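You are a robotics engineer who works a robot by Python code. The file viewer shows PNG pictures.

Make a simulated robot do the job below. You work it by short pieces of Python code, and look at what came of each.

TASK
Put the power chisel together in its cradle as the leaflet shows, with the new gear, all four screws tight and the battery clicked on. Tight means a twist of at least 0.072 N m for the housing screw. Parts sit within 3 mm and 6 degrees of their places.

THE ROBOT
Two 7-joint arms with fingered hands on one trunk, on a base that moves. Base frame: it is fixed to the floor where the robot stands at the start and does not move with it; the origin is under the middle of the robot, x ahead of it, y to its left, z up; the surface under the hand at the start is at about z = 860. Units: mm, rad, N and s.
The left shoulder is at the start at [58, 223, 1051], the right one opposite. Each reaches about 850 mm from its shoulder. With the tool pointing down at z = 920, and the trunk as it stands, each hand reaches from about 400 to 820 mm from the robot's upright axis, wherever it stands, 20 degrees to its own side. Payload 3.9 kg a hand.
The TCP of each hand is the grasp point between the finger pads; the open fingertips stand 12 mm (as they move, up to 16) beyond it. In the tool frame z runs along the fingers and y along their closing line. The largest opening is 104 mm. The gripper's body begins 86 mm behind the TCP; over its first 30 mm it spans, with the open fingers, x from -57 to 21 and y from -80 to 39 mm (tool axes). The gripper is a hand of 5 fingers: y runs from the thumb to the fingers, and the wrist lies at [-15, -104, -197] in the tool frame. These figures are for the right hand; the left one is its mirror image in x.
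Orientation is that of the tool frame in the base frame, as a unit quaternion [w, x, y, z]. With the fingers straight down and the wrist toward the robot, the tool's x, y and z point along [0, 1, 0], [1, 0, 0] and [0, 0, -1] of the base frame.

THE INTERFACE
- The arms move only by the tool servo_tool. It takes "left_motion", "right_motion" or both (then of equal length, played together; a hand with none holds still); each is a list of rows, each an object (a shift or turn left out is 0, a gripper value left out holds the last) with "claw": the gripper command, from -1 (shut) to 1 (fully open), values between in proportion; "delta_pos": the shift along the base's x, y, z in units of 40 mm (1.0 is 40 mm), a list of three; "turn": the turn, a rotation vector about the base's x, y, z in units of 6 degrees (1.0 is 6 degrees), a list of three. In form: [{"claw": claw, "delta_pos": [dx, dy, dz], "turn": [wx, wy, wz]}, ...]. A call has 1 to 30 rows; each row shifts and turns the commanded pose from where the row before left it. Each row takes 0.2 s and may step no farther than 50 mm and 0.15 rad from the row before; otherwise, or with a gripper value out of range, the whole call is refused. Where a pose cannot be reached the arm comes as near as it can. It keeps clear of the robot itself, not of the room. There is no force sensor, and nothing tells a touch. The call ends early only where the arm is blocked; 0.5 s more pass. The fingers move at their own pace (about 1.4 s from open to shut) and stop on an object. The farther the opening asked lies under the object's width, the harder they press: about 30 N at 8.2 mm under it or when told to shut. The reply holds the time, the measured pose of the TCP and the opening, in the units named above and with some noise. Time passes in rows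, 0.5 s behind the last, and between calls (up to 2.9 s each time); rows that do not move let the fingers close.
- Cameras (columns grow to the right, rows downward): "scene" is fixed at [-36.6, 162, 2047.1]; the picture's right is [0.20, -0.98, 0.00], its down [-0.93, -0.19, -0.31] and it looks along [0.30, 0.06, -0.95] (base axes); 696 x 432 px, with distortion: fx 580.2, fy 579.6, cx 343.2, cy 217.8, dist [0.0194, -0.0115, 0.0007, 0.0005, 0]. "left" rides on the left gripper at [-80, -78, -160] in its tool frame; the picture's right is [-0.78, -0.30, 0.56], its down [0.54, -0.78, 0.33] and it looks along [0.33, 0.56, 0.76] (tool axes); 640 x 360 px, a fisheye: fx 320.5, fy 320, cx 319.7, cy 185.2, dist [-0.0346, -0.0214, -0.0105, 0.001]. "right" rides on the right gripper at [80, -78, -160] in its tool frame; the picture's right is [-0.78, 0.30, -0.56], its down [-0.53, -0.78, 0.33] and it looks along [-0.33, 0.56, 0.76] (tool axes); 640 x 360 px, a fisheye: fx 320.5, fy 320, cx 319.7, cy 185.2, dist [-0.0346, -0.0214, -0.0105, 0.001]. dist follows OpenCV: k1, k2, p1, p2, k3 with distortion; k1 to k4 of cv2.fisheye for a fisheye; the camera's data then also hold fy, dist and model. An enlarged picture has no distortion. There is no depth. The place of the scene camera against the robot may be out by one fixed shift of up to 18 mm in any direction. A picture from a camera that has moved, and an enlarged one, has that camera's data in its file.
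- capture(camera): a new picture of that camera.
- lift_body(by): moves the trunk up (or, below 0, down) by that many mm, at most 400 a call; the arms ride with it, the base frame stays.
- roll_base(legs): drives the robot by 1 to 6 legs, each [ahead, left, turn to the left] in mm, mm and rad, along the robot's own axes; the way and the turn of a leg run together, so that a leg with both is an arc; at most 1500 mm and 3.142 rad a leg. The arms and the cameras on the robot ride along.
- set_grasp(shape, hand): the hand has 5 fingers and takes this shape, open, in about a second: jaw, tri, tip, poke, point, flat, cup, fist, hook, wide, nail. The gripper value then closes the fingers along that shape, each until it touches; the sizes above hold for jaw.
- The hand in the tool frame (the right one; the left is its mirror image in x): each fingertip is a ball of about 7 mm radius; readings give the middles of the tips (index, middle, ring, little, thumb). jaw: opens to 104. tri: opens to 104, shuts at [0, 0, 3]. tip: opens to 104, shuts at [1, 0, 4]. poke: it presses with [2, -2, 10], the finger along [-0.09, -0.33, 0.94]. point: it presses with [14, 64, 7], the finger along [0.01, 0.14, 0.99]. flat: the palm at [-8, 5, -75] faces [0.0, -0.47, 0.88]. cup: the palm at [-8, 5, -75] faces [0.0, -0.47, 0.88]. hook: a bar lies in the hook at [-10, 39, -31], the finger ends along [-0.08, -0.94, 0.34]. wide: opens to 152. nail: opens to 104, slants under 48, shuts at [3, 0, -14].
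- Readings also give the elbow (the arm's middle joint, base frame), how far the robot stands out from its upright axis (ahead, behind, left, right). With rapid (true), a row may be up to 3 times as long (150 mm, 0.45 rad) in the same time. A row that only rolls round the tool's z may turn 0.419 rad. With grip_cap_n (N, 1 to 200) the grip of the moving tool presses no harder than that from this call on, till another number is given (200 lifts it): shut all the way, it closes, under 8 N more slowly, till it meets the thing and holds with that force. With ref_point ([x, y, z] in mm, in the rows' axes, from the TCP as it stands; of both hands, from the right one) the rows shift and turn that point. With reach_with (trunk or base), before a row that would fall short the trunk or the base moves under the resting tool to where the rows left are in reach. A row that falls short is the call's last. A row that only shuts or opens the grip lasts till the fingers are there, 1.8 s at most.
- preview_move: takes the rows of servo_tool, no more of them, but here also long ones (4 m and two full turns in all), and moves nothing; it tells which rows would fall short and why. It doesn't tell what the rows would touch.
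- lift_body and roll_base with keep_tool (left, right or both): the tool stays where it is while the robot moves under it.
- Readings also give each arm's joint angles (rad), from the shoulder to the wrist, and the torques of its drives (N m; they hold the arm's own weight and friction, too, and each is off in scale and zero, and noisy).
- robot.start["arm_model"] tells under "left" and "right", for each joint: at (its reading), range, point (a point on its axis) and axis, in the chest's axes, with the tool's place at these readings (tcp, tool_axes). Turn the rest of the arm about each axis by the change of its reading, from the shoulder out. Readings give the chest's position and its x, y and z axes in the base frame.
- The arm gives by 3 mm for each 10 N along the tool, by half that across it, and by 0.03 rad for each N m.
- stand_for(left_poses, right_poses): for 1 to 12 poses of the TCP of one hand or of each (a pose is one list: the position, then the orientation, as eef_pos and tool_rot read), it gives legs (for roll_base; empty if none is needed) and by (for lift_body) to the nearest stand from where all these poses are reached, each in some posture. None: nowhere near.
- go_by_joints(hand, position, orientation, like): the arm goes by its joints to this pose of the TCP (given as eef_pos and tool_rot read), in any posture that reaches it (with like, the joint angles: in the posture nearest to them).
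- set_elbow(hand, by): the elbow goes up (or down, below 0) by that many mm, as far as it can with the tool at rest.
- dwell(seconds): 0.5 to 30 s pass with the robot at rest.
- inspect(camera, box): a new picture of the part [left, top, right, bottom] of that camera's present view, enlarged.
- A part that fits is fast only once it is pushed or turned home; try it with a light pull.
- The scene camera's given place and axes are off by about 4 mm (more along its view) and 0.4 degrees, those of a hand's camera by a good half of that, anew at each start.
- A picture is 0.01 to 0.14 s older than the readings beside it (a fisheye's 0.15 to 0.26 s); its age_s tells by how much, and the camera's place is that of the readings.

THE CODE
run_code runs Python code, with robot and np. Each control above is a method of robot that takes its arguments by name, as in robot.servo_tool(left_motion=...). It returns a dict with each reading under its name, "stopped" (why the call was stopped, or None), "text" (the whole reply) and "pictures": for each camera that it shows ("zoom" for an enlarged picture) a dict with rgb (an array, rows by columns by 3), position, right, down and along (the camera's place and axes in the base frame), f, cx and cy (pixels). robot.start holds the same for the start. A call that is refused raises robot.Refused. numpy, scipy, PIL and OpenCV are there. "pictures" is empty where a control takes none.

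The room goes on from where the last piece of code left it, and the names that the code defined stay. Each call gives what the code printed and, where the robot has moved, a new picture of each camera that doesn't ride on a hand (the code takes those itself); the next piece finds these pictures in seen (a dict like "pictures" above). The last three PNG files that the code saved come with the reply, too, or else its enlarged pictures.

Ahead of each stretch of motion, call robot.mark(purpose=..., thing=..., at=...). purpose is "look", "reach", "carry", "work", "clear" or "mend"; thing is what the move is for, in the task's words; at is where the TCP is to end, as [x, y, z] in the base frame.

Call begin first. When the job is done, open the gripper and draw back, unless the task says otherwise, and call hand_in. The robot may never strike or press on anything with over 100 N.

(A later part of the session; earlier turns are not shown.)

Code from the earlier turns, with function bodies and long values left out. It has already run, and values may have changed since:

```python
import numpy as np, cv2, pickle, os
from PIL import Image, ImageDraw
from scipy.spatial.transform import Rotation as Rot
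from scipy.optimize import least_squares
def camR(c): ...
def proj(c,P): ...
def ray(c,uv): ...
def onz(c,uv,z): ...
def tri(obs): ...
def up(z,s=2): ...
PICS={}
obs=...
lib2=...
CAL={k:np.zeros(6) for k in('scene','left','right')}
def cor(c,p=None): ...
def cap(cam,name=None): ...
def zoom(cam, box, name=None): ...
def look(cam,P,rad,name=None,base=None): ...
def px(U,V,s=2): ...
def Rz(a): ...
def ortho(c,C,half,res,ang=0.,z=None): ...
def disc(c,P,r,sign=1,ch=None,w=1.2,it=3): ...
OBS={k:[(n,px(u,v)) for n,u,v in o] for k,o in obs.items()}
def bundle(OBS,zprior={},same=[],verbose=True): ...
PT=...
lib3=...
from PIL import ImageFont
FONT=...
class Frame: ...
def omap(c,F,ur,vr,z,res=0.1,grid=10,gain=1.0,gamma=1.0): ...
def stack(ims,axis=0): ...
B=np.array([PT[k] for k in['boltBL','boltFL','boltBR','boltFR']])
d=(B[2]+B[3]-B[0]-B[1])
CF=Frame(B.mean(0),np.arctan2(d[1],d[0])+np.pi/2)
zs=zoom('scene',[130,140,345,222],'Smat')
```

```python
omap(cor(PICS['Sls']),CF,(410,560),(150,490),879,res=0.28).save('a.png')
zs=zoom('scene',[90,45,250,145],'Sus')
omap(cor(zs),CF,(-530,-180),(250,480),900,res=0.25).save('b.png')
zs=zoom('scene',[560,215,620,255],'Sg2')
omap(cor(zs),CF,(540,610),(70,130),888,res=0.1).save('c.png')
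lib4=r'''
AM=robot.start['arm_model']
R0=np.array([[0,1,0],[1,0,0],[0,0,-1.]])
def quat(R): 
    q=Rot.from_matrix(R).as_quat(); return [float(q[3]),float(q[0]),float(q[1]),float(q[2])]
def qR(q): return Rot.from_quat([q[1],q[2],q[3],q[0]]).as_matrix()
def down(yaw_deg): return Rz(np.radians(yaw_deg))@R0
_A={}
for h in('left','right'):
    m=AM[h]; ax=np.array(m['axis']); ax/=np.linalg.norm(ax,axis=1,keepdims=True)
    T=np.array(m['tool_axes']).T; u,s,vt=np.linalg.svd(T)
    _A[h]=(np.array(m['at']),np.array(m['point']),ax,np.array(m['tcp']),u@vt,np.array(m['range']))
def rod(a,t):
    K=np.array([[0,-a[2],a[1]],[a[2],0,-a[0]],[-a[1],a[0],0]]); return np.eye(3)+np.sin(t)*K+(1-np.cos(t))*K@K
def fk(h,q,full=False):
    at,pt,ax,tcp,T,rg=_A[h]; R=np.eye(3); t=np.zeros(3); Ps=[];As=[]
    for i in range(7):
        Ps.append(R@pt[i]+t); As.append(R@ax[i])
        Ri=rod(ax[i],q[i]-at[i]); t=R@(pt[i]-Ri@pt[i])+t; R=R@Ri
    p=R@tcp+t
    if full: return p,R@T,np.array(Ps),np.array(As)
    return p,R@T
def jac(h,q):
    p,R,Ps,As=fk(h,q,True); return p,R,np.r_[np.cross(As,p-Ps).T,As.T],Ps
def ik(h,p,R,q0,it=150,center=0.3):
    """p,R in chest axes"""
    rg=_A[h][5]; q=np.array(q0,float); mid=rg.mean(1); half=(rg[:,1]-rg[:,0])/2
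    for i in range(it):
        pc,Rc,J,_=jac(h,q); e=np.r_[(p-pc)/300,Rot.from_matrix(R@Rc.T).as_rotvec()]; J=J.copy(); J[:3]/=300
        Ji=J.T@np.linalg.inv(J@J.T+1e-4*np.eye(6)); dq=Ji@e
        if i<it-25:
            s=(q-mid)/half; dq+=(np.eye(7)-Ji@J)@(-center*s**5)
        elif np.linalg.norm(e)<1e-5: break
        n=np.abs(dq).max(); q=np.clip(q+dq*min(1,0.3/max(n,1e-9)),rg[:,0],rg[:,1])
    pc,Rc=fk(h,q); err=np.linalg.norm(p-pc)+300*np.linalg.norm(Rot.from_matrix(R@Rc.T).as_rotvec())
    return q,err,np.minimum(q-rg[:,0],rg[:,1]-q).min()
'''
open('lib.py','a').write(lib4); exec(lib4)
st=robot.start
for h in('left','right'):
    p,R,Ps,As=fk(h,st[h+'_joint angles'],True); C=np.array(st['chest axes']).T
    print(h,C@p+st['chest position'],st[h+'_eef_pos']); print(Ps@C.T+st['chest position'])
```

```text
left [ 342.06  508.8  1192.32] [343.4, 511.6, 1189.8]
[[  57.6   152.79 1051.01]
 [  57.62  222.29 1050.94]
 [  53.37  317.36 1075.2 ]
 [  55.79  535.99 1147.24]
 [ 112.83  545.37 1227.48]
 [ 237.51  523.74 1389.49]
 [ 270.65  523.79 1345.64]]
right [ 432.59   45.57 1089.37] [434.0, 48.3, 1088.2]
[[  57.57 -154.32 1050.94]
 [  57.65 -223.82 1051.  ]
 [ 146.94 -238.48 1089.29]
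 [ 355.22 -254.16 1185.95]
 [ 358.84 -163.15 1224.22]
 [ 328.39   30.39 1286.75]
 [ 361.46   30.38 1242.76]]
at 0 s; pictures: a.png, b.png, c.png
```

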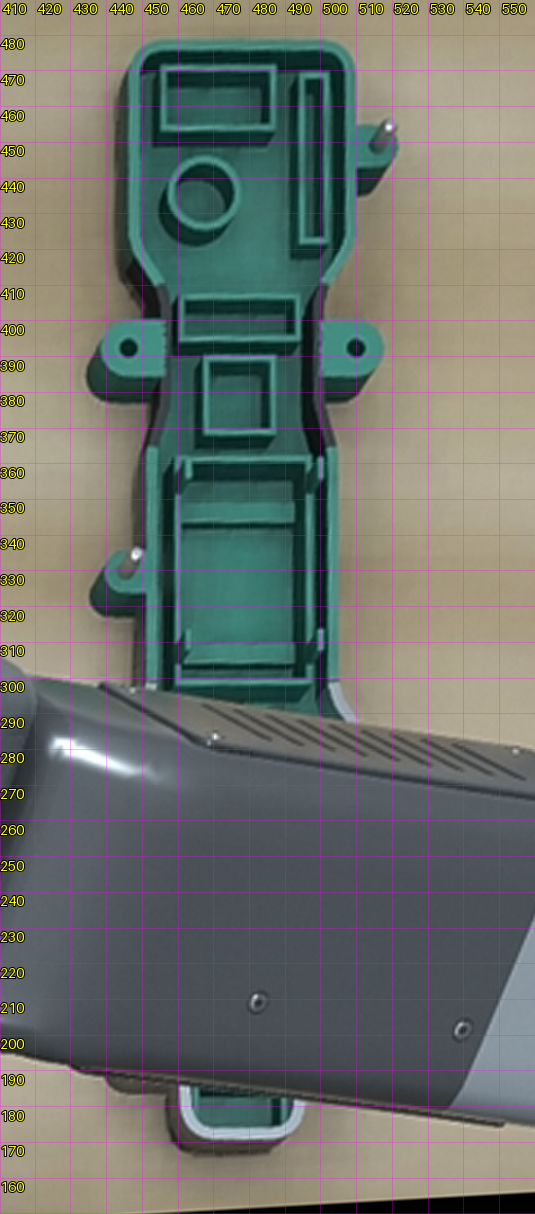

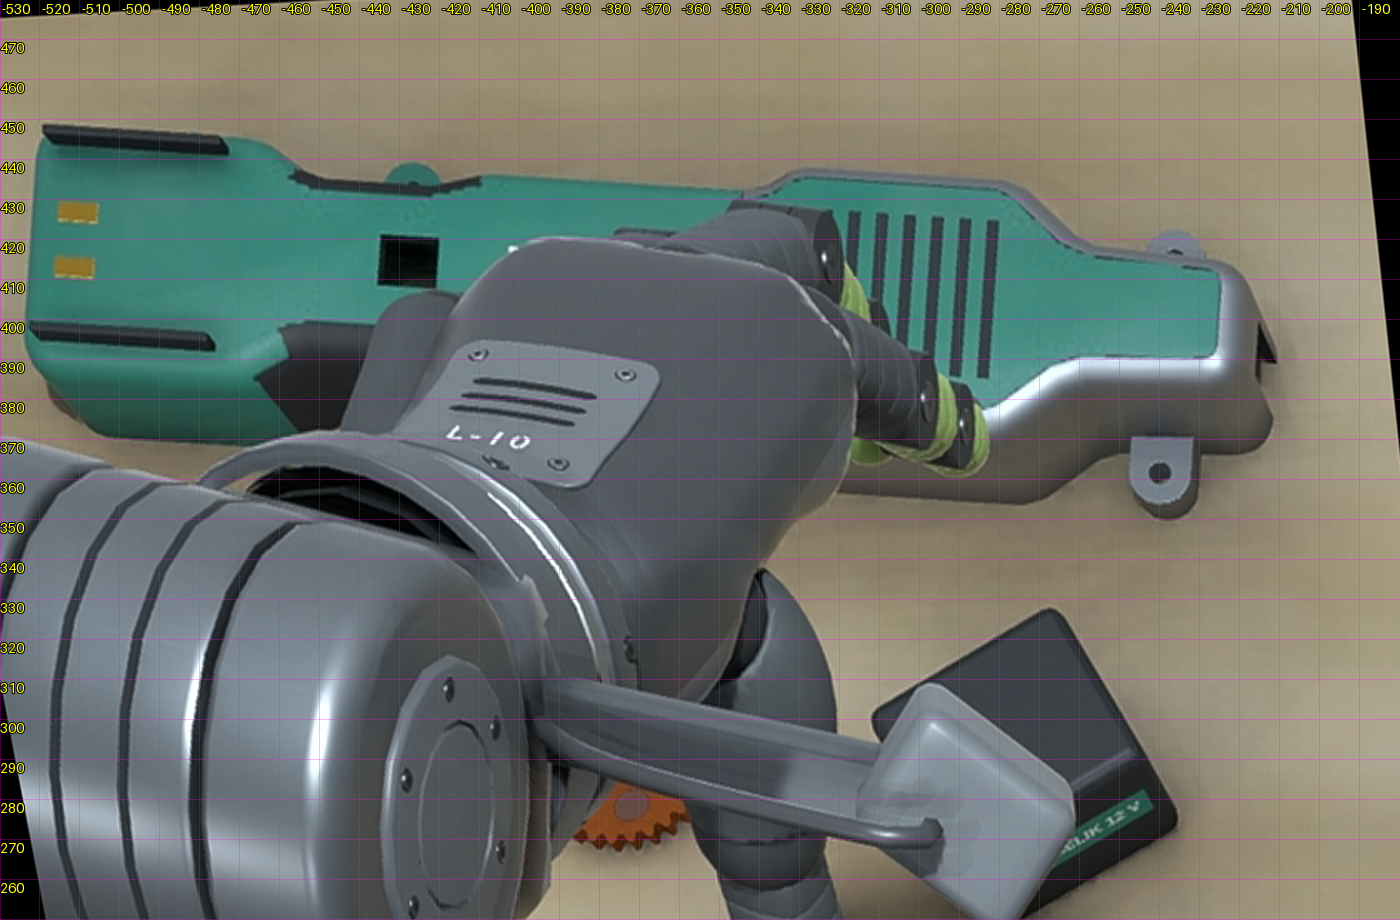

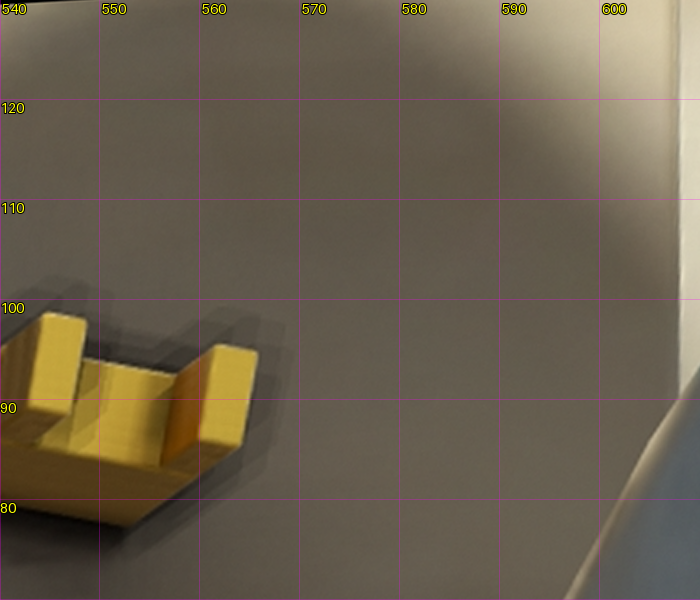

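```python
import itertools,time
def chest(bu,bv,bth,h,pitch=0.168,fwd=21):
    Rb=Rz(CF.ang+np.radians(bth)); o=CF.w([bu,bv,0])
    return o+Rb@np.array([fwd,0,h]), Rb@Rot.from_rotvec([0,pitch,0]).as_matrix()
seeds={'left':[[0.6,0.8,0.2,1.5,0.5,-0.8,0],[1.2,0.6,1.0,1.5,1.5,-1.2,1.0],[0.34,1.82,0.75,1.5,1.79,-1.84,0.11]],
       'right':[[0.6,0.8,-0.2,1.5,-0.5,0.8,0],[1.2,0.6,-1.0,1.5,-1.5,1.2,-1.0],[2.14,0.15,-1.22,1.73,-1.77,1.91,-1.64]]}
def feas(h,p,yaw,ch):
    o,C=ch; pc=C.T@(CF.w(p)-o); Rc=C.T@down(yaw+np.degrees(CF.ang)); best=(None,1e9,-1)
    for s in seeds[h]:
        q,e,m=ik(h,pc,Rc,s,it=70)
        if (e<1 and (best[1]>=1 or m>best[2])) or (best[1]>=1 and e<best[1]): best=(q,e,m)
        if e<1 and m>0.3: break
    return best
LP={'brgB':((-126,200,880),0),'brgA':((-334,132,880),0),'pin':((68,0,910),0),'motor':((-375,200,890),0),'mid':((0,0,900),0),'midhi':((0,0,980),0),'rear':((-135,0,910),0),'rearhi':((-135,0,980),0),'rear90':((-90,0,910),-90),'nose':((145,0,900),0),'g1':((100,110,880),50),'term':((-223,150,895),43),'upper':((-375,415,890),-3),'batt':((-275,295,890),30),'drv':((-360,20,1060),0),'drvhi':((-360,20,1130),0),'drvS1':((-64,-32,1060),0),'drvS2':((130,-28,1060),0),'bit':((-55,150,875),-103),'bitin':((210,0,905),0)}
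t=time.time()
for bu,bv,hh in [(0,-400,1057),(0,-400,1200),(0,-480,1057),(0,-480,1200),(60,-440,1270)]:
    ch=chest(bu,bv,0,hh); print((bu,bv,hh),end=': ')
    for k,(p,y) in LP.items():
        q,e,m=feas('left',p,y,ch); print(k,('%.2f'%m if e<1 else 'X%.0f'%e),end='; ')
    print()
print(time.time()-t)
def pose(p,y): return [float(v) for v in CF.w(p)]+quat(down(y+np.degrees(CF.ang)))
print(robot.stand_for(right_poses=[pose((478,320,875),-90)])['text'])
print(robot.stand_for(left_poses=[pose((478,320,875),-90)])['text'])
print(robot.stand_for(right_poses=[pose((478,320,875),-90),pose((0,0,890),0)])['text'])
print(robot.stand_for(left_poses=[pose((478,320,875),-90),pose((0,0,890),0)])['text'])
print(robot.stand_for(left_poses=[pose(*LP[k]) for k in ['brgB','brgA','pin','motor','rear','rearhi','nose','g1','term','upper','batt','bit']])['text'])
```

```text
(0, -400, 1057): brgB 0.52; brgA 0.58; pin 0.47; motor 0.66; mid 0.29; midhi 0.37; rear 0.06; rearhi 0.15; rear90 0.46; nose 0.27; g1 0.14; term 0.33; upper X66; batt 0.31; drv 0.33; drvhi 0.55; drvS1 0.31; drvS2 0.36; bit 0.54; bitin 0.09; 
(0, -400, 1200): brgB 0.55; brgA 0.64; pin 0.08; motor 0.79; mid 0.12; midhi 0.28; rear 0.09; rearhi 0.05; rear90 0.48; nose 0.06; g1 X20; term 0.21; upper X83; batt 0.57; drv 0.25; drvhi 0.33; drvS1 0.08; drvS2 0.30; bit 0.65; bitin 0.09; 
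(0, -480, 1057): brgB 0.55; brgA 0.64; pin 0.48; motor 0.66; mid 0.49; midhi 0.50; rear 0.34; rearhi 0.41; rear90 0.64; nose 0.31; g1 0.06; term 0.37; upper X172; batt 0.49; drv 0.42; drvhi 0.32; drvS1 0.42; drvS2 0.36; bit 0.40; bitin 0.11; 
(0, -480, 1200): brgB 0.67; brgA 0.76; pin 0.19; motor 0.83; mid 0.18; midhi 0.35; rear 0.36; rearhi 0.32; rear90 0.76; nose 0.30; g1 0.01; term 0.30; upper X188; batt 0.33; drv 0.52; drvhi 0.52; drvS1 0.32; drvS2 0.35; bit 0.39; bitin 0.11; 
(60, -440, 1270): brgB 0.75; brgA 0.91; pin 0.30; motor 0.96; mid 0.36; midhi 0.10; rear 0.30; rearhi 0.20; rear90 0.73; nose 0.30; g1 0.16; term 0.44; upper X188; batt 0.62; drv 0.48; drvhi 0.50; drvS1 0.08; drvS2 0.45; bit 0.60; bitin 0.24; 
6.472999095916748
legs: [[0.0, 0.0, 0.262]]
by: 0.0
legs: [[0.0, -75.0, 0.0], [0.0, 0.0, -0.524]]
by: 100.0
legs: [[0.0, 0.0, 0.524]]
by: 100.0
legs: [[-75.0, -75.0, 0.0], [0.0, 0.0, -0.524]]
by: -100.0
legs: [[-150.0, 375.0, 0.0], [0.0, 0.0, -0.262]]
by: 100.0
at 0 s; pictures: scene
```

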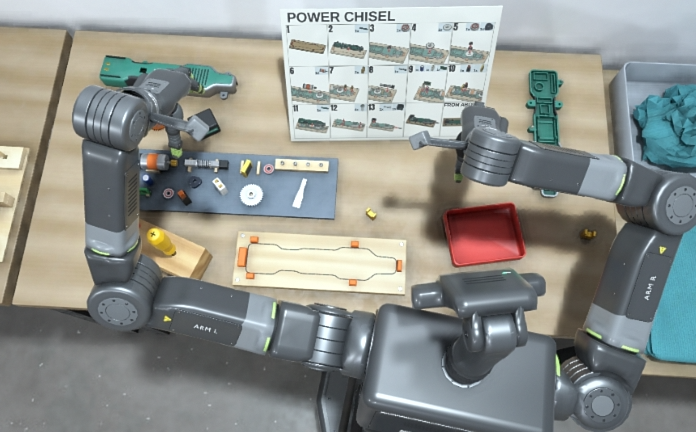

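```python
cL=cor(PICS['L0f']); cS=cor(PICS['S0e'])
# stand corners
for nm,a,b in [('top BR',(1127,569),(893,701)),('bot BR',(1172,616),(905,658))]:
    P,e=tri([(cS,px(*a)),(cL,px(*b))]); print(nm,CF.l(P),e)
for z in (915,920,925,930):
    print(z,[CF.l(onz(cL,px(*p),z)).round(0) for p in [(360,709),(893,701),(1000,1016),(503,826),(745,835)]])
for z in (1060,1080,1100,1120,1140):
    print(z,[CF.l(onz(cL,px(*p),z)).round(0) for p in [(264,1067),(203,945),(330,950),(350,1190),(215,1160)]])
print(CF.l(cL['position']))
```

```text
top BR [-227.2     3.16  929.74] [0.53 0.53]
bot BR [-226.72    2.65  863.77] [0.04 0.04]
915 [array([-412.,   70.,  915.]), array([-229.,    1.,  915.]), array([-256.,  -67.,  915.]), array([-375.,   19.,  915.]), array([-295.,  -11.,  915.])]
920 [array([-409.,   70.,  920.]), array([-229.,    2.,  920.]), array([-255.,  -65.,  920.]), array([-372.,   19.,  920.]), array([-294.,  -10.,  920.])]
925 [array([-406.,   70.,  925.]), array([-228.,    3.,  925.]), array([-253.,  -64.,  925.]), array([-370.,   20.,  925.]), array([-292.,  -10.,  925.])]
930 [array([-403.,   70.,  930.]), array([-227.,    3.,  930.]), array([-252.,  -62.,  930.]), array([-367.,   20.,  930.]), array([-290.,   -9.,  930.])]
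1060 [array([-390.,   14., 1060.]), array([-398.,   40., 1060.]), array([-359.,   28., 1060.]), array([-376.,  -11., 1060.]), array([-413.,    3., 1060.])]
1080 [array([-373.,   17., 1080.]), array([-380.,   42., 1080.]), array([-344.,   30., 1080.]), array([-360.,   -6., 1080.]), array([-395.,    7., 1080.])]
1100 [array([-356.,   20., 1100.]), array([-363.,   43., 1100.]), array([-329.,   32., 1100.]), array([-344.,   -1., 1100.]), array([-376.,   11., 1100.])]
1120 [array([-339.,   24., 1120.]), array([-346.,   45., 1120.]), array([-315.,   35., 1120.]), array([-329.,    4., 1120.]), array([-358.,   15., 1120.])]
1140 [array([-323.,   27., 1140.]), array([-328.,   46., 1140.]), array([-300.,   37., 1140.]), array([-313.,    9., 1140.]), array([-340.,   19., 1140.])]
[-146.41   61.94 1350.25]
at 0 s; pictures: none, as the robot has not moved
```

```python
def armpts(h,st):
    p,R,Ps,As=fk(h,st[h+'_joint angles'],True); C=np.array(st['chest axes']).T
    W=Ps@C.T+st['chest position']; off=np.array(st[h+'_eef_pos'])-(C@p+st['chest position'])
    return W+off,As@C.T
def draw(c,items,s=2,I=None):
    if I is None: I=up(c,s)
    d=ImageDraw.Draw(I)
    for P,col in items:
        P=np.atleast_2d(P); uv=(proj(c,P)+0.5)*s-0.5
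        if len(P)==1: x,y=uv[0]; d.line([x-5,y,x+5,y],fill=col); d.line([x,y-5,x,y+5],fill=col)
        else: d.line([tuple(a) for a in uv],fill=col,width=1)
    return I
def circ(P,r,n=(0,0,1),k=60):
    n=np.array(n,float); n/=np.linalg.norm(n); a=np.cross(n,[1,0,0] if abs(n[0])<.9 else [0,1,0]); a/=np.linalg.norm(a); b=np.cross(n,a)
    t=np.linspace(0,2*np.pi,k+1); return np.asarray(P)+r*(np.cos(t)[:,None]*a+np.sin(t)[:,None]*b)
st=robot.start
for h,box,fn in [('left',[50,60,250,340],'a.png'),('right',[400,90,696,240],'b.png')]:
    c=cor(zoom('scene',box)); W,A=armpts(h,st); it=[(W[[1,2,3,4,5,6]],'red')]
    for s in(-42,42): it.append((circ(W[5]+s*A[5],36,A[5]),'yellow'))
    for s in(-45,45): it.append((circ(W[3]+s*A[3],45,A[3]),'yellow'))
    for t in(0,60,120): it.append((circ(W[4]+t*(W[5]-W[4])/np.linalg.norm(W[5]-W[4]),45,A[4]),'cyan'))
    R=qR(st[h+'_tool_rot']); cp=np.array(st[h+'_eef_pos'])+R@np.array([-80 if h=='left' else 80,-78,-160])
    it.append((circ(cp,25,cp-c['position']),'lime')); it.append((circ(W[6],40,A[6]),'lime'))
    draw(c,it).save(fn)
```

```text
at 0 s; pictures: a.png, b.png
```

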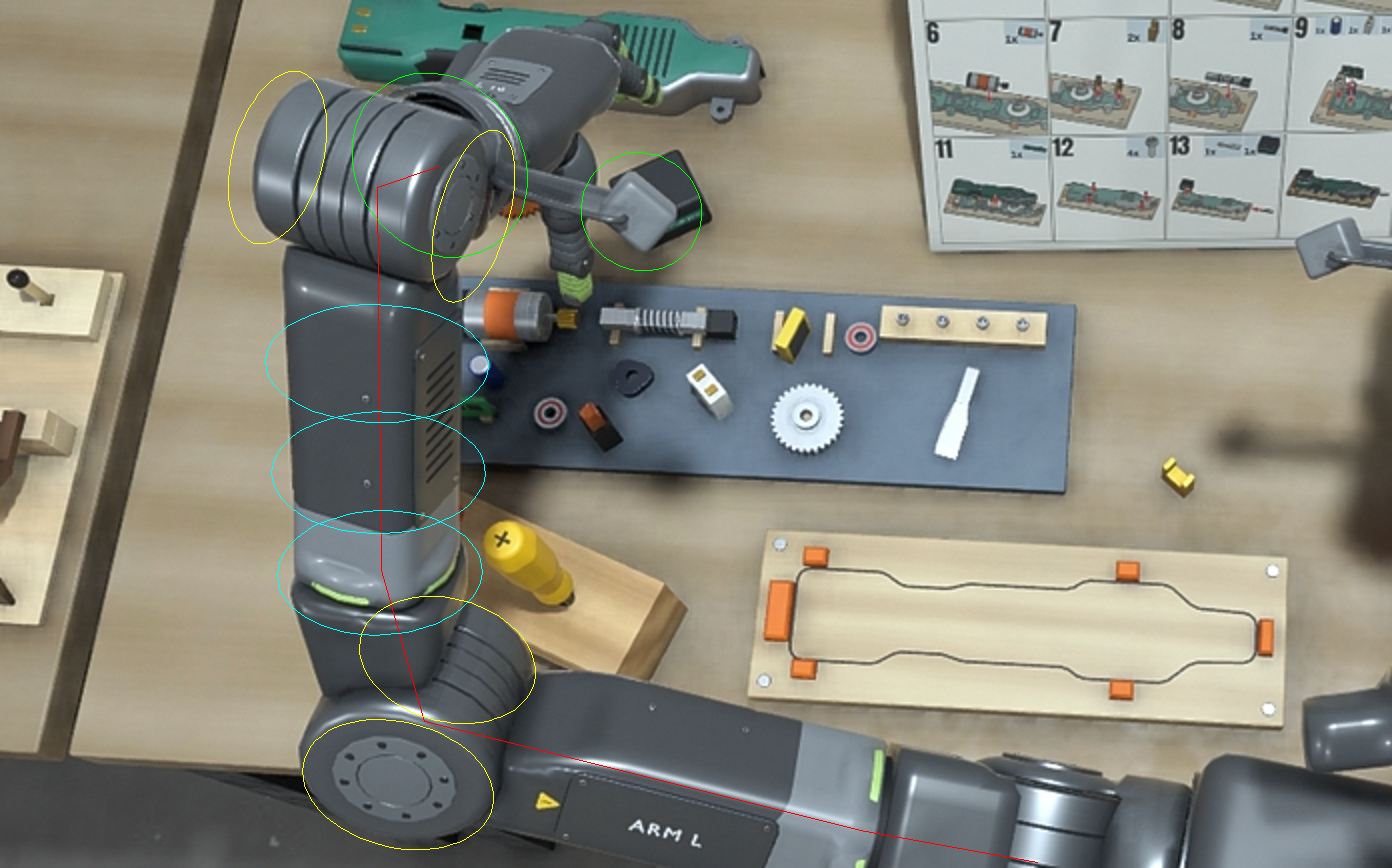

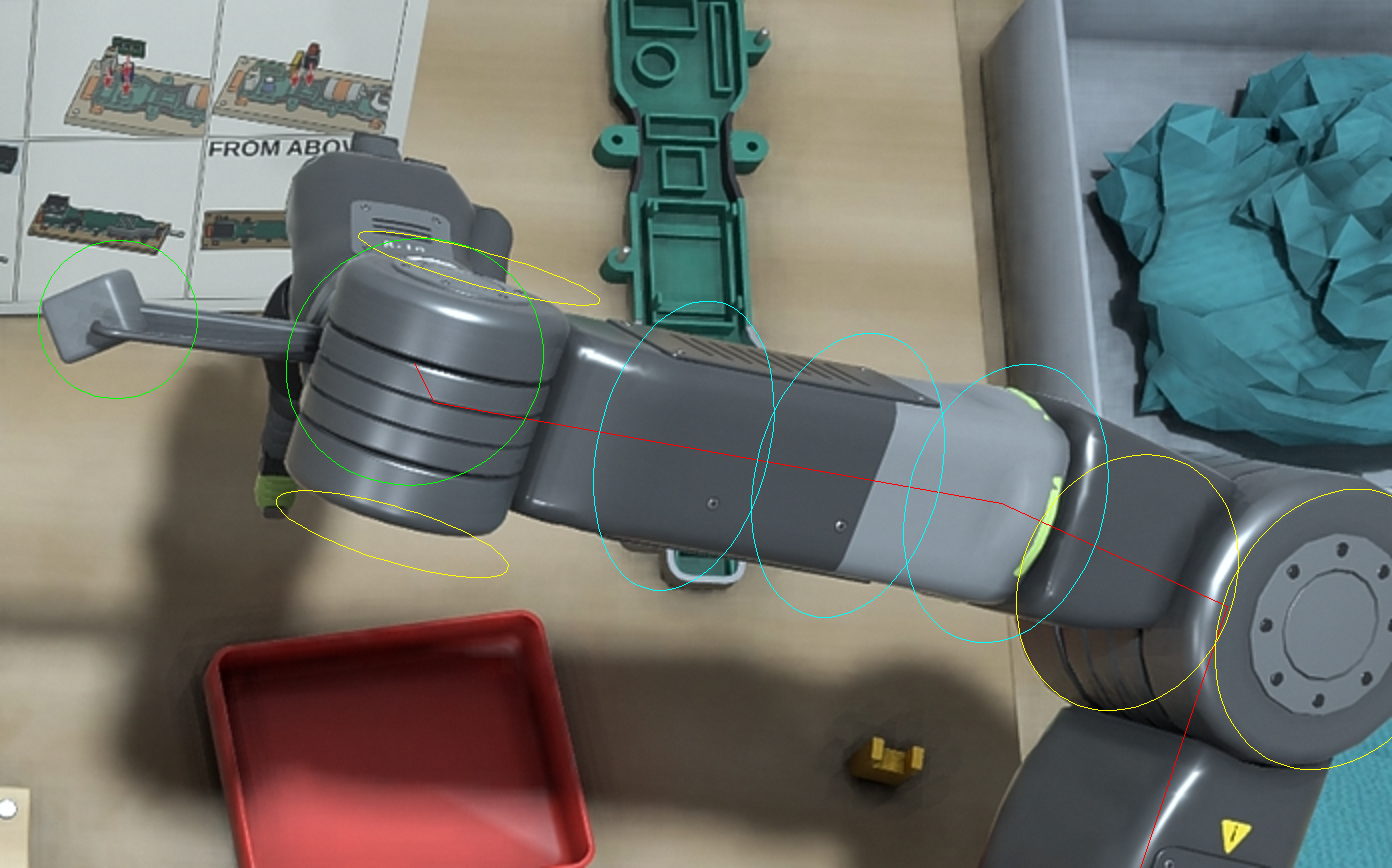

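```python
lib5=r'''
from scipy.spatial.transform import Slerp
from scipy.interpolate import PchipInterpolator
def rows_for(p0,Ra,wps,vmax=36.,wmax=0.12,claw=None,n=None,ease=True,nmin=1):
    """wps: list of (pos,R); a smooth path through them cut into rows. claw: (from,to,start,end) or number"""
    Ps=[np.asarray(p0,float)]+[np.asarray(w[0],float) for w in wps]; Rs=[Ra]+[w[1] for w in wps]
    rv=[np.zeros(3)]
    cost=[0.]
    for i in range(1,len(Ps)):
        a=np.linalg.norm(Rot.from_matrix(Rs[i]@Rs[i-1].T).as_rotvec())
        cost.append(cost[-1]+max(np.linalg.norm(Ps[i]-Ps[i-1])/vmax,a/wmax,1e-3))
    cost=np.array(cost)
    sl=Slerp(cost,Rot.from_matrix(np.array(Rs)))
    if len(Ps)>2: fp=PchipInterpolator(cost,np.array(Ps),axis=0)
    else: fp=lambda s: Ps[0]+(Ps[1]-Ps[0])*(np.asarray(s)[:,None]/cost[-1])
    ss=np.linspace(0,cost[-1],400); pp=fp(ss); rr=sl(ss)
    ds=np.maximum(np.linalg.norm(np.diff(pp,axis=0),axis=1)/vmax,(rr[1:]*rr[:-1].inv()).magnitude()/wmax)+1e-9
    L=np.r_[0,np.cumsum(ds)]
    N=n or max(nmin,int(np.ceil(L[-1]+(1.2 if ease and L[-1]>1 else 0))))
    w=np.ones(N)
    if ease and N>=3: w[0]=0.5; w[-1]=0.35
    if ease and N>=6: w[-2]=0.75
    s=np.clip(np.interp(np.r_[0,np.cumsum(w)]/w.sum()*L[-1],L,ss),0,cost[-1]); pp=fp(s); rr=sl(s)
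    rows=[]
    for i in range(N):
        r={'delta_pos':[float(v) for v in (pp[i+1]-pp[i])/40],'turn':[float(v) for v in np.degrees((rr[i+1]*rr[i].inv()).as_rotvec())/6]}
        if claw is not None:
            if np.isscalar(claw): r['claw']=float(claw)
            else:
                a,b,t0,t1=claw; r['claw']=float(a+(b-a)*np.clip(((i+1)/N-t0)/(t1-t0),0,1))
        rows.append(r)
    return rows,pp,rr.as_matrix()
def Y(rel): return down(rel+np.degrees(CF.ang))
'''
open('lib.py','a').write(lib5); exec(lib5)
cS=cor(cap('scene','S0'))
zl=zoom('scene',[275,0,505,145],'Sleaf'); cl=cor(zl); cr=cor(PICS['R0b'])
LEAF={}
for nm,a,b in [('BL',(52,423),(212,512)),('TR',(684,17),(748,474))]:
    P,e=tri([(cl,np.array(a,float)),(cr,px(*b))]); print(nm,CF.l(P),e); LEAF[nm]=CF.l(P)
print('BR',CF.l(onz(cr,px(611,661),866)),'TL',CF.l(onz(cl,np.array([19,27.]),LEAF['TR'][2])))
st=robot.start
p0=np.array(st['right_eef_pos']); Ra=qR(st['right_tool_rot'])
for u,v in[(478,320)]:
    rows,pp,rr=rows_for(p0,Ra,[(CF.w([u,v,960]),Y(-90)),(CF.w([u,v,875]),Y(-90))])
    print(len(rows),robot.preview_move(right_motion=rows)['text'])
```

```text
BL [-84.07 272.97 868.62] [0.34 0.34]
TR [ 321.04  454.68 1125.53] [0.83 0.83]
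BR [330.21 307.09 866.  ] TL [ -94.44  424.21 1125.53]
16 every row is in reach
right fingertips at the last pose, as now bent (base frame): [[621.0, -208.0, 873.0], [605.0, -211.0, 872.0], [588.0, -213.0, 876.0], [573.0, -214.0, 895.0], [599.0, -93.0, 874.0]]
at 0 s; pictures: scene, 054_zoom.png
```

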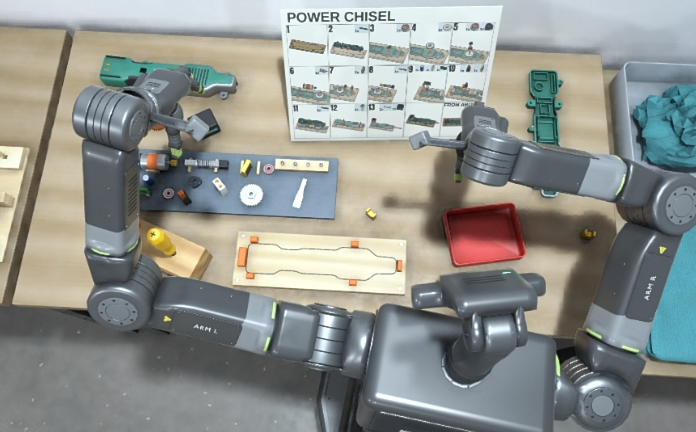

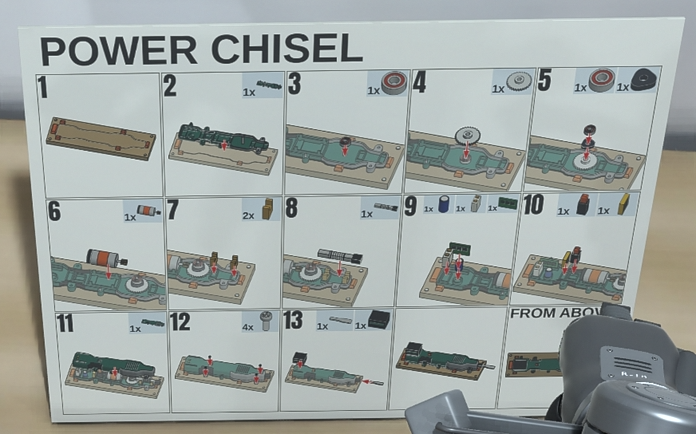

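```python
lib6=r'''
ST=dict(robot.start); LOG=[]; CMD={h:(np.array(ST[h+'_eef_pos']),qR(ST[h+'_tool_rot'])) for h in('left','right')}; CLAW={'left':1.,'right':1.}
def upd(r):
    global ST
    if 'left_eef_pos' in r or 'right_eef_pos' in r:
        ST.update({k:v for k,v in r.items() if k!='pictures'}); LOG.append({k:v for k,v in r.items() if k not in('pictures','text')})
    return r
def now(h): return np.array(ST[h+'_eef_pos']),qR(ST[h+'_tool_rot'])
def yaw_of(R): return np.degrees(np.arctan2(R[1,1],R[0,1])-CF.ang)
def show(h):
    p,R=now(h); pc,Rc=CMD[h]
    print(h,'t',ST['time'],'uvz',CF.l(p),'yaw %.2f'%yaw_of(R),'err',CF.R.T@(p-pc),np.degrees(CF.R.T@Rot.from_matrix(R@Rc.T).as_rotvec()),'open',ST[h+'_opening'],ST[h+'_shape'],'stopped',ST['stopped'])
    print('   q',np.array(ST[h+'_joint angles']),'tau',np.array(ST[h+'_joint torques']),'elbow',CF.l(ST[h+'_elbow']).round(0))
    print('   tips',ST[h+'_fingertips'])
def cl(mm): return float(np.clip(2*mm/104-1,-1,1))
def mark(purpose,thing,P): robot.mark(purpose=purpose,thing=thing,at=[float(round(v,1)) for v in P])
def go(h,wps,claw=None,preview=False,quiet=False,extra={},**kw):
    p0,Ra=CMD[h]
    if claw is not None and not np.isscalar(claw): claw=(CLAW[h],)+tuple(claw)
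    rows,pp,rr=rows_for(p0,Ra,wps,claw=claw,**kw)
    if preview:
        t=robot.preview_move(**{h+'_motion':rows})['text']; print(len(rows),'rows:',t); return pp,rr
    r=upd(robot.servo_tool(**{h+'_motion':rows},**extra))
    CMD[h]=(pp[-1],rr[-1])
    if claw is not None: CLAW[h]=rows[-1]['claw']
    if r['stopped']: print('STOPPED',r['stopped'],r['text'])
    if not quiet: show(h)
    return r
def grip(h,claw,capn=None,n=1):
    ex={} if capn is None else {'grip_cap_n':capn}
    r=upd(robot.servo_tool(**{h+'_motion':[{'claw':float(claw)}]*n},**ex)); CLAW[h]=claw; show(h); return r
'''
open('lib.py','a').write(lib6); exec(lib6)
P=CF.w([478,349,950])
mark('reach','lower housing half',CF.w([478,349,878]))
r=go('right',[(CF.w([440,305,1010]),Y(-72)),(P,Y(-90))],claw=(cl(74),0.2,0.9))
print(r['text']); print(r['pictures'].keys())
up(cap('right','R1')).save('a.png')
up(zoom('scene',[490,55,610,205],'S1ls')).save('b.png')
```

```text
right t 3.3 uvz [476.93 350.02 950.2 ] yaw -89.88 err [-1.07  1.02  0.2 ] [-0.02 -0.23  0.12] open 73.2 jaw stopped None
   q [ 2.12  0.07 -2.06  0.91 -1.54  1.82 -1.05] tau [17.29  2.02  3.92 -3.48 -0.63  0.4   0.12] elbow [ 524.   69. 1166.]
   tips [[5.3, 44.2, 3.6], [-10.6, 43.9, 4.5], [-26.7, 45.1, 0.2], [-43.0, 46.0, -13.3], [0.8, -45.3, 2.9]]
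time: 3.3
left_eef_pos: [343.1, 511.9, 1189.9]
left_tool_rot: [0.0, 0.707, 0.707, -0.001]
left_opening: 103.4
left_shape: jaw
left_fingertips: [[-5.9, 58.0, 2.8], [10.5, 59.7, 3.7], [27.8, 60.3, -0.1], [42.7, 56.8, -18.5], [0.0, -59.1, 1.3]]
left_joint angles: [0.34, 1.822, 0.749, 1.504, 1.784, -1.841, 0.108]
left_joint torques: [4.29, 13.33, 3.56, -0.94, -0.06, 0.71, -0.02]
left_elbow: [56.5, 537.8, 1146.5]
right_eef_pos: [637.7, -145.1, 950.2]
right_tool_rot: [0.002, 0.997, 0.072, 0.0]
right_opening: 73.2
right_shape: jaw
right_fingertips: [[5.3, 44.2, 3.6], [-10.6, 43.9, 4.5], [-26.7, 45.1, 0.2], [-43.0, 46.0, -13.3], [0.8, -45.3, 2.9]]
right_joint angles: [2.122, 0.075, -2.059, 0.909, -1.543, 1.82, -1.049]
right_joint torques: [17.29, 2.02, 3.92, -3.48, -0.63, 0.4, 0.12]
right_elbow: [365.8, -231.1, 1166.4]
right joints allow a turn about the tool's z of: [0.349, -1.92]
trunk travel left (down, up): [-175.0, 216.0]
robot x, y, heading: [-1.8, 2.7, -0.003]
stands out: [667.0, 424.0, 601.0, 308.0]
chest position: [20.1, 2.8, 1057.9]
chest axes: [[0.9858, -0.0004, -0.1677], [0.0, 1.0, -0.0023], [0.1677, 0.0023, 0.9858]]
dict_keys([])
at 3 s; pictures: scene, a.png, b.png
```

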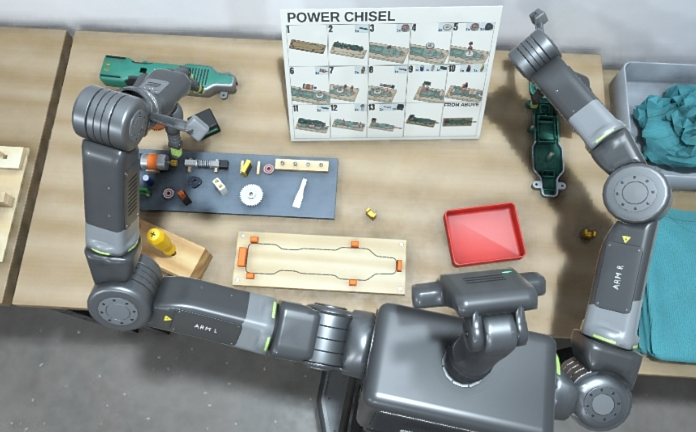

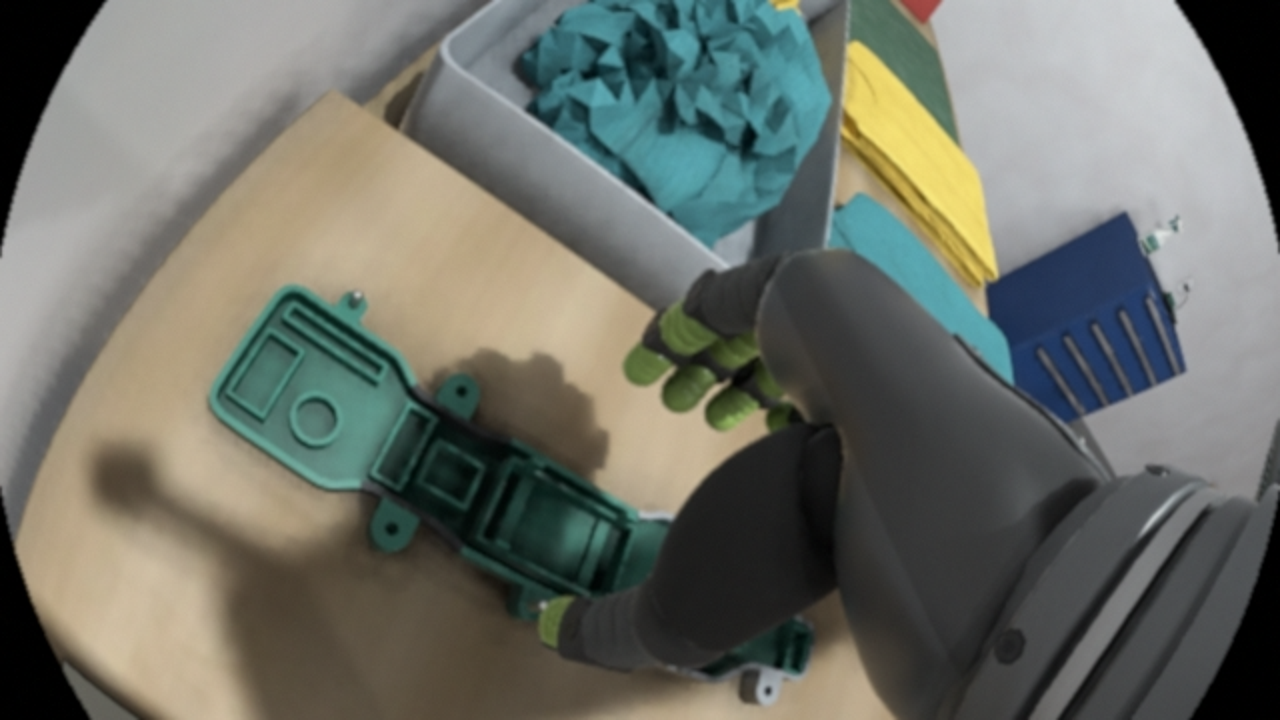

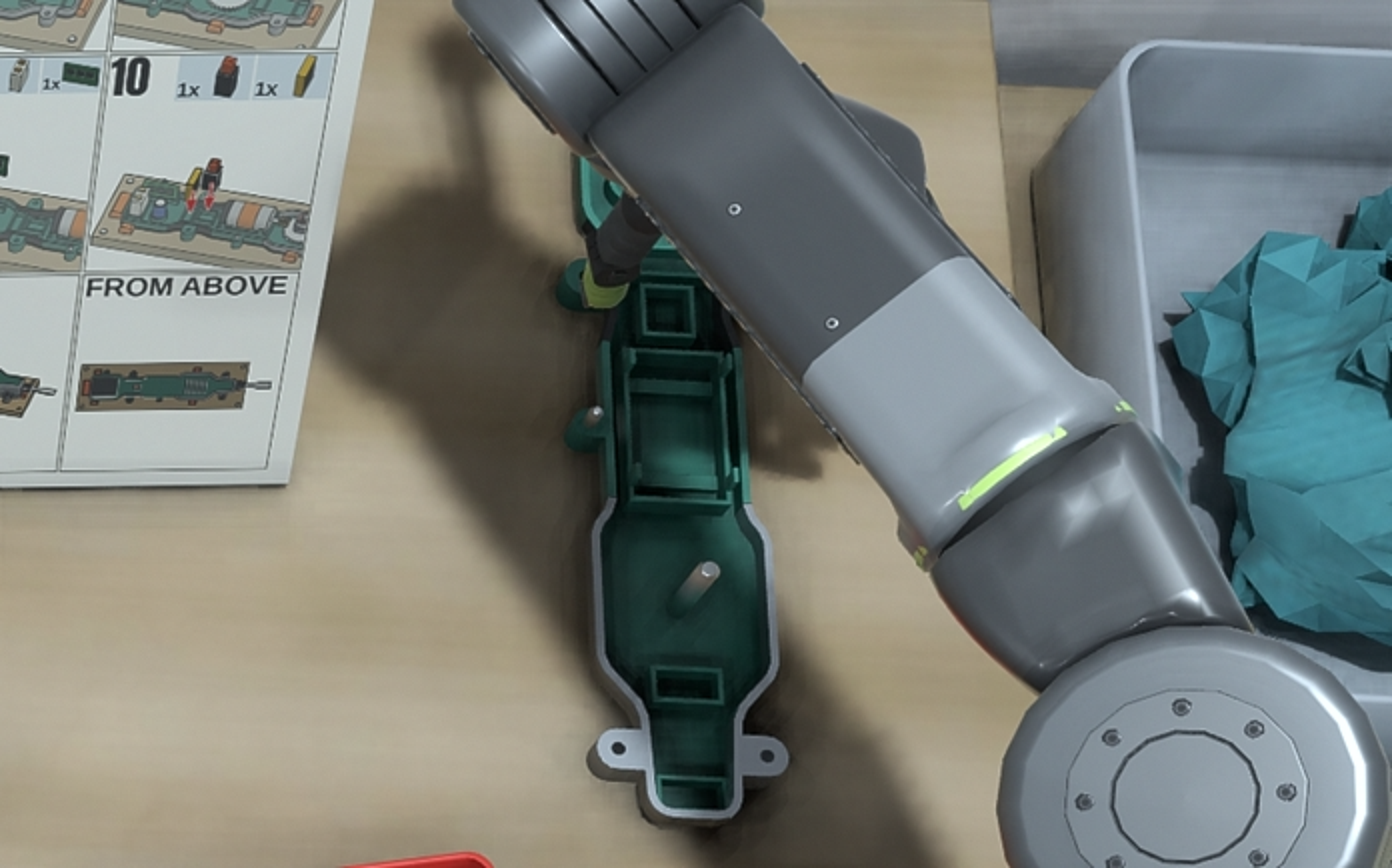

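```python
up(zoom('right',[95,130,245,280],'R1a')).save('a.png')
up(zoom('right',[200,190,340,330],'R1b')).save('b.png')
up(zoom('right',[345,290,425,360],'R1c')).save('c.png')
for n,b in {'S1a':[515,100,575,165],'S1b':[515,140,575,205]}.items(): z=zoom('scene',b,n); print(z['f'])
c=PICS['R1a']; p,R=now('right'); print(R.T@(c['position']-p), R.T@camR(c))
```

```text
3875.8
3880.7
[  79.84  -76.28 -160.13] [[-0.78 -0.53 -0.33]
 [ 0.29 -0.78  0.56]
 [-0.56  0.33  0.76]]
at 3 s; pictures: a.png, b.png, c.png
```

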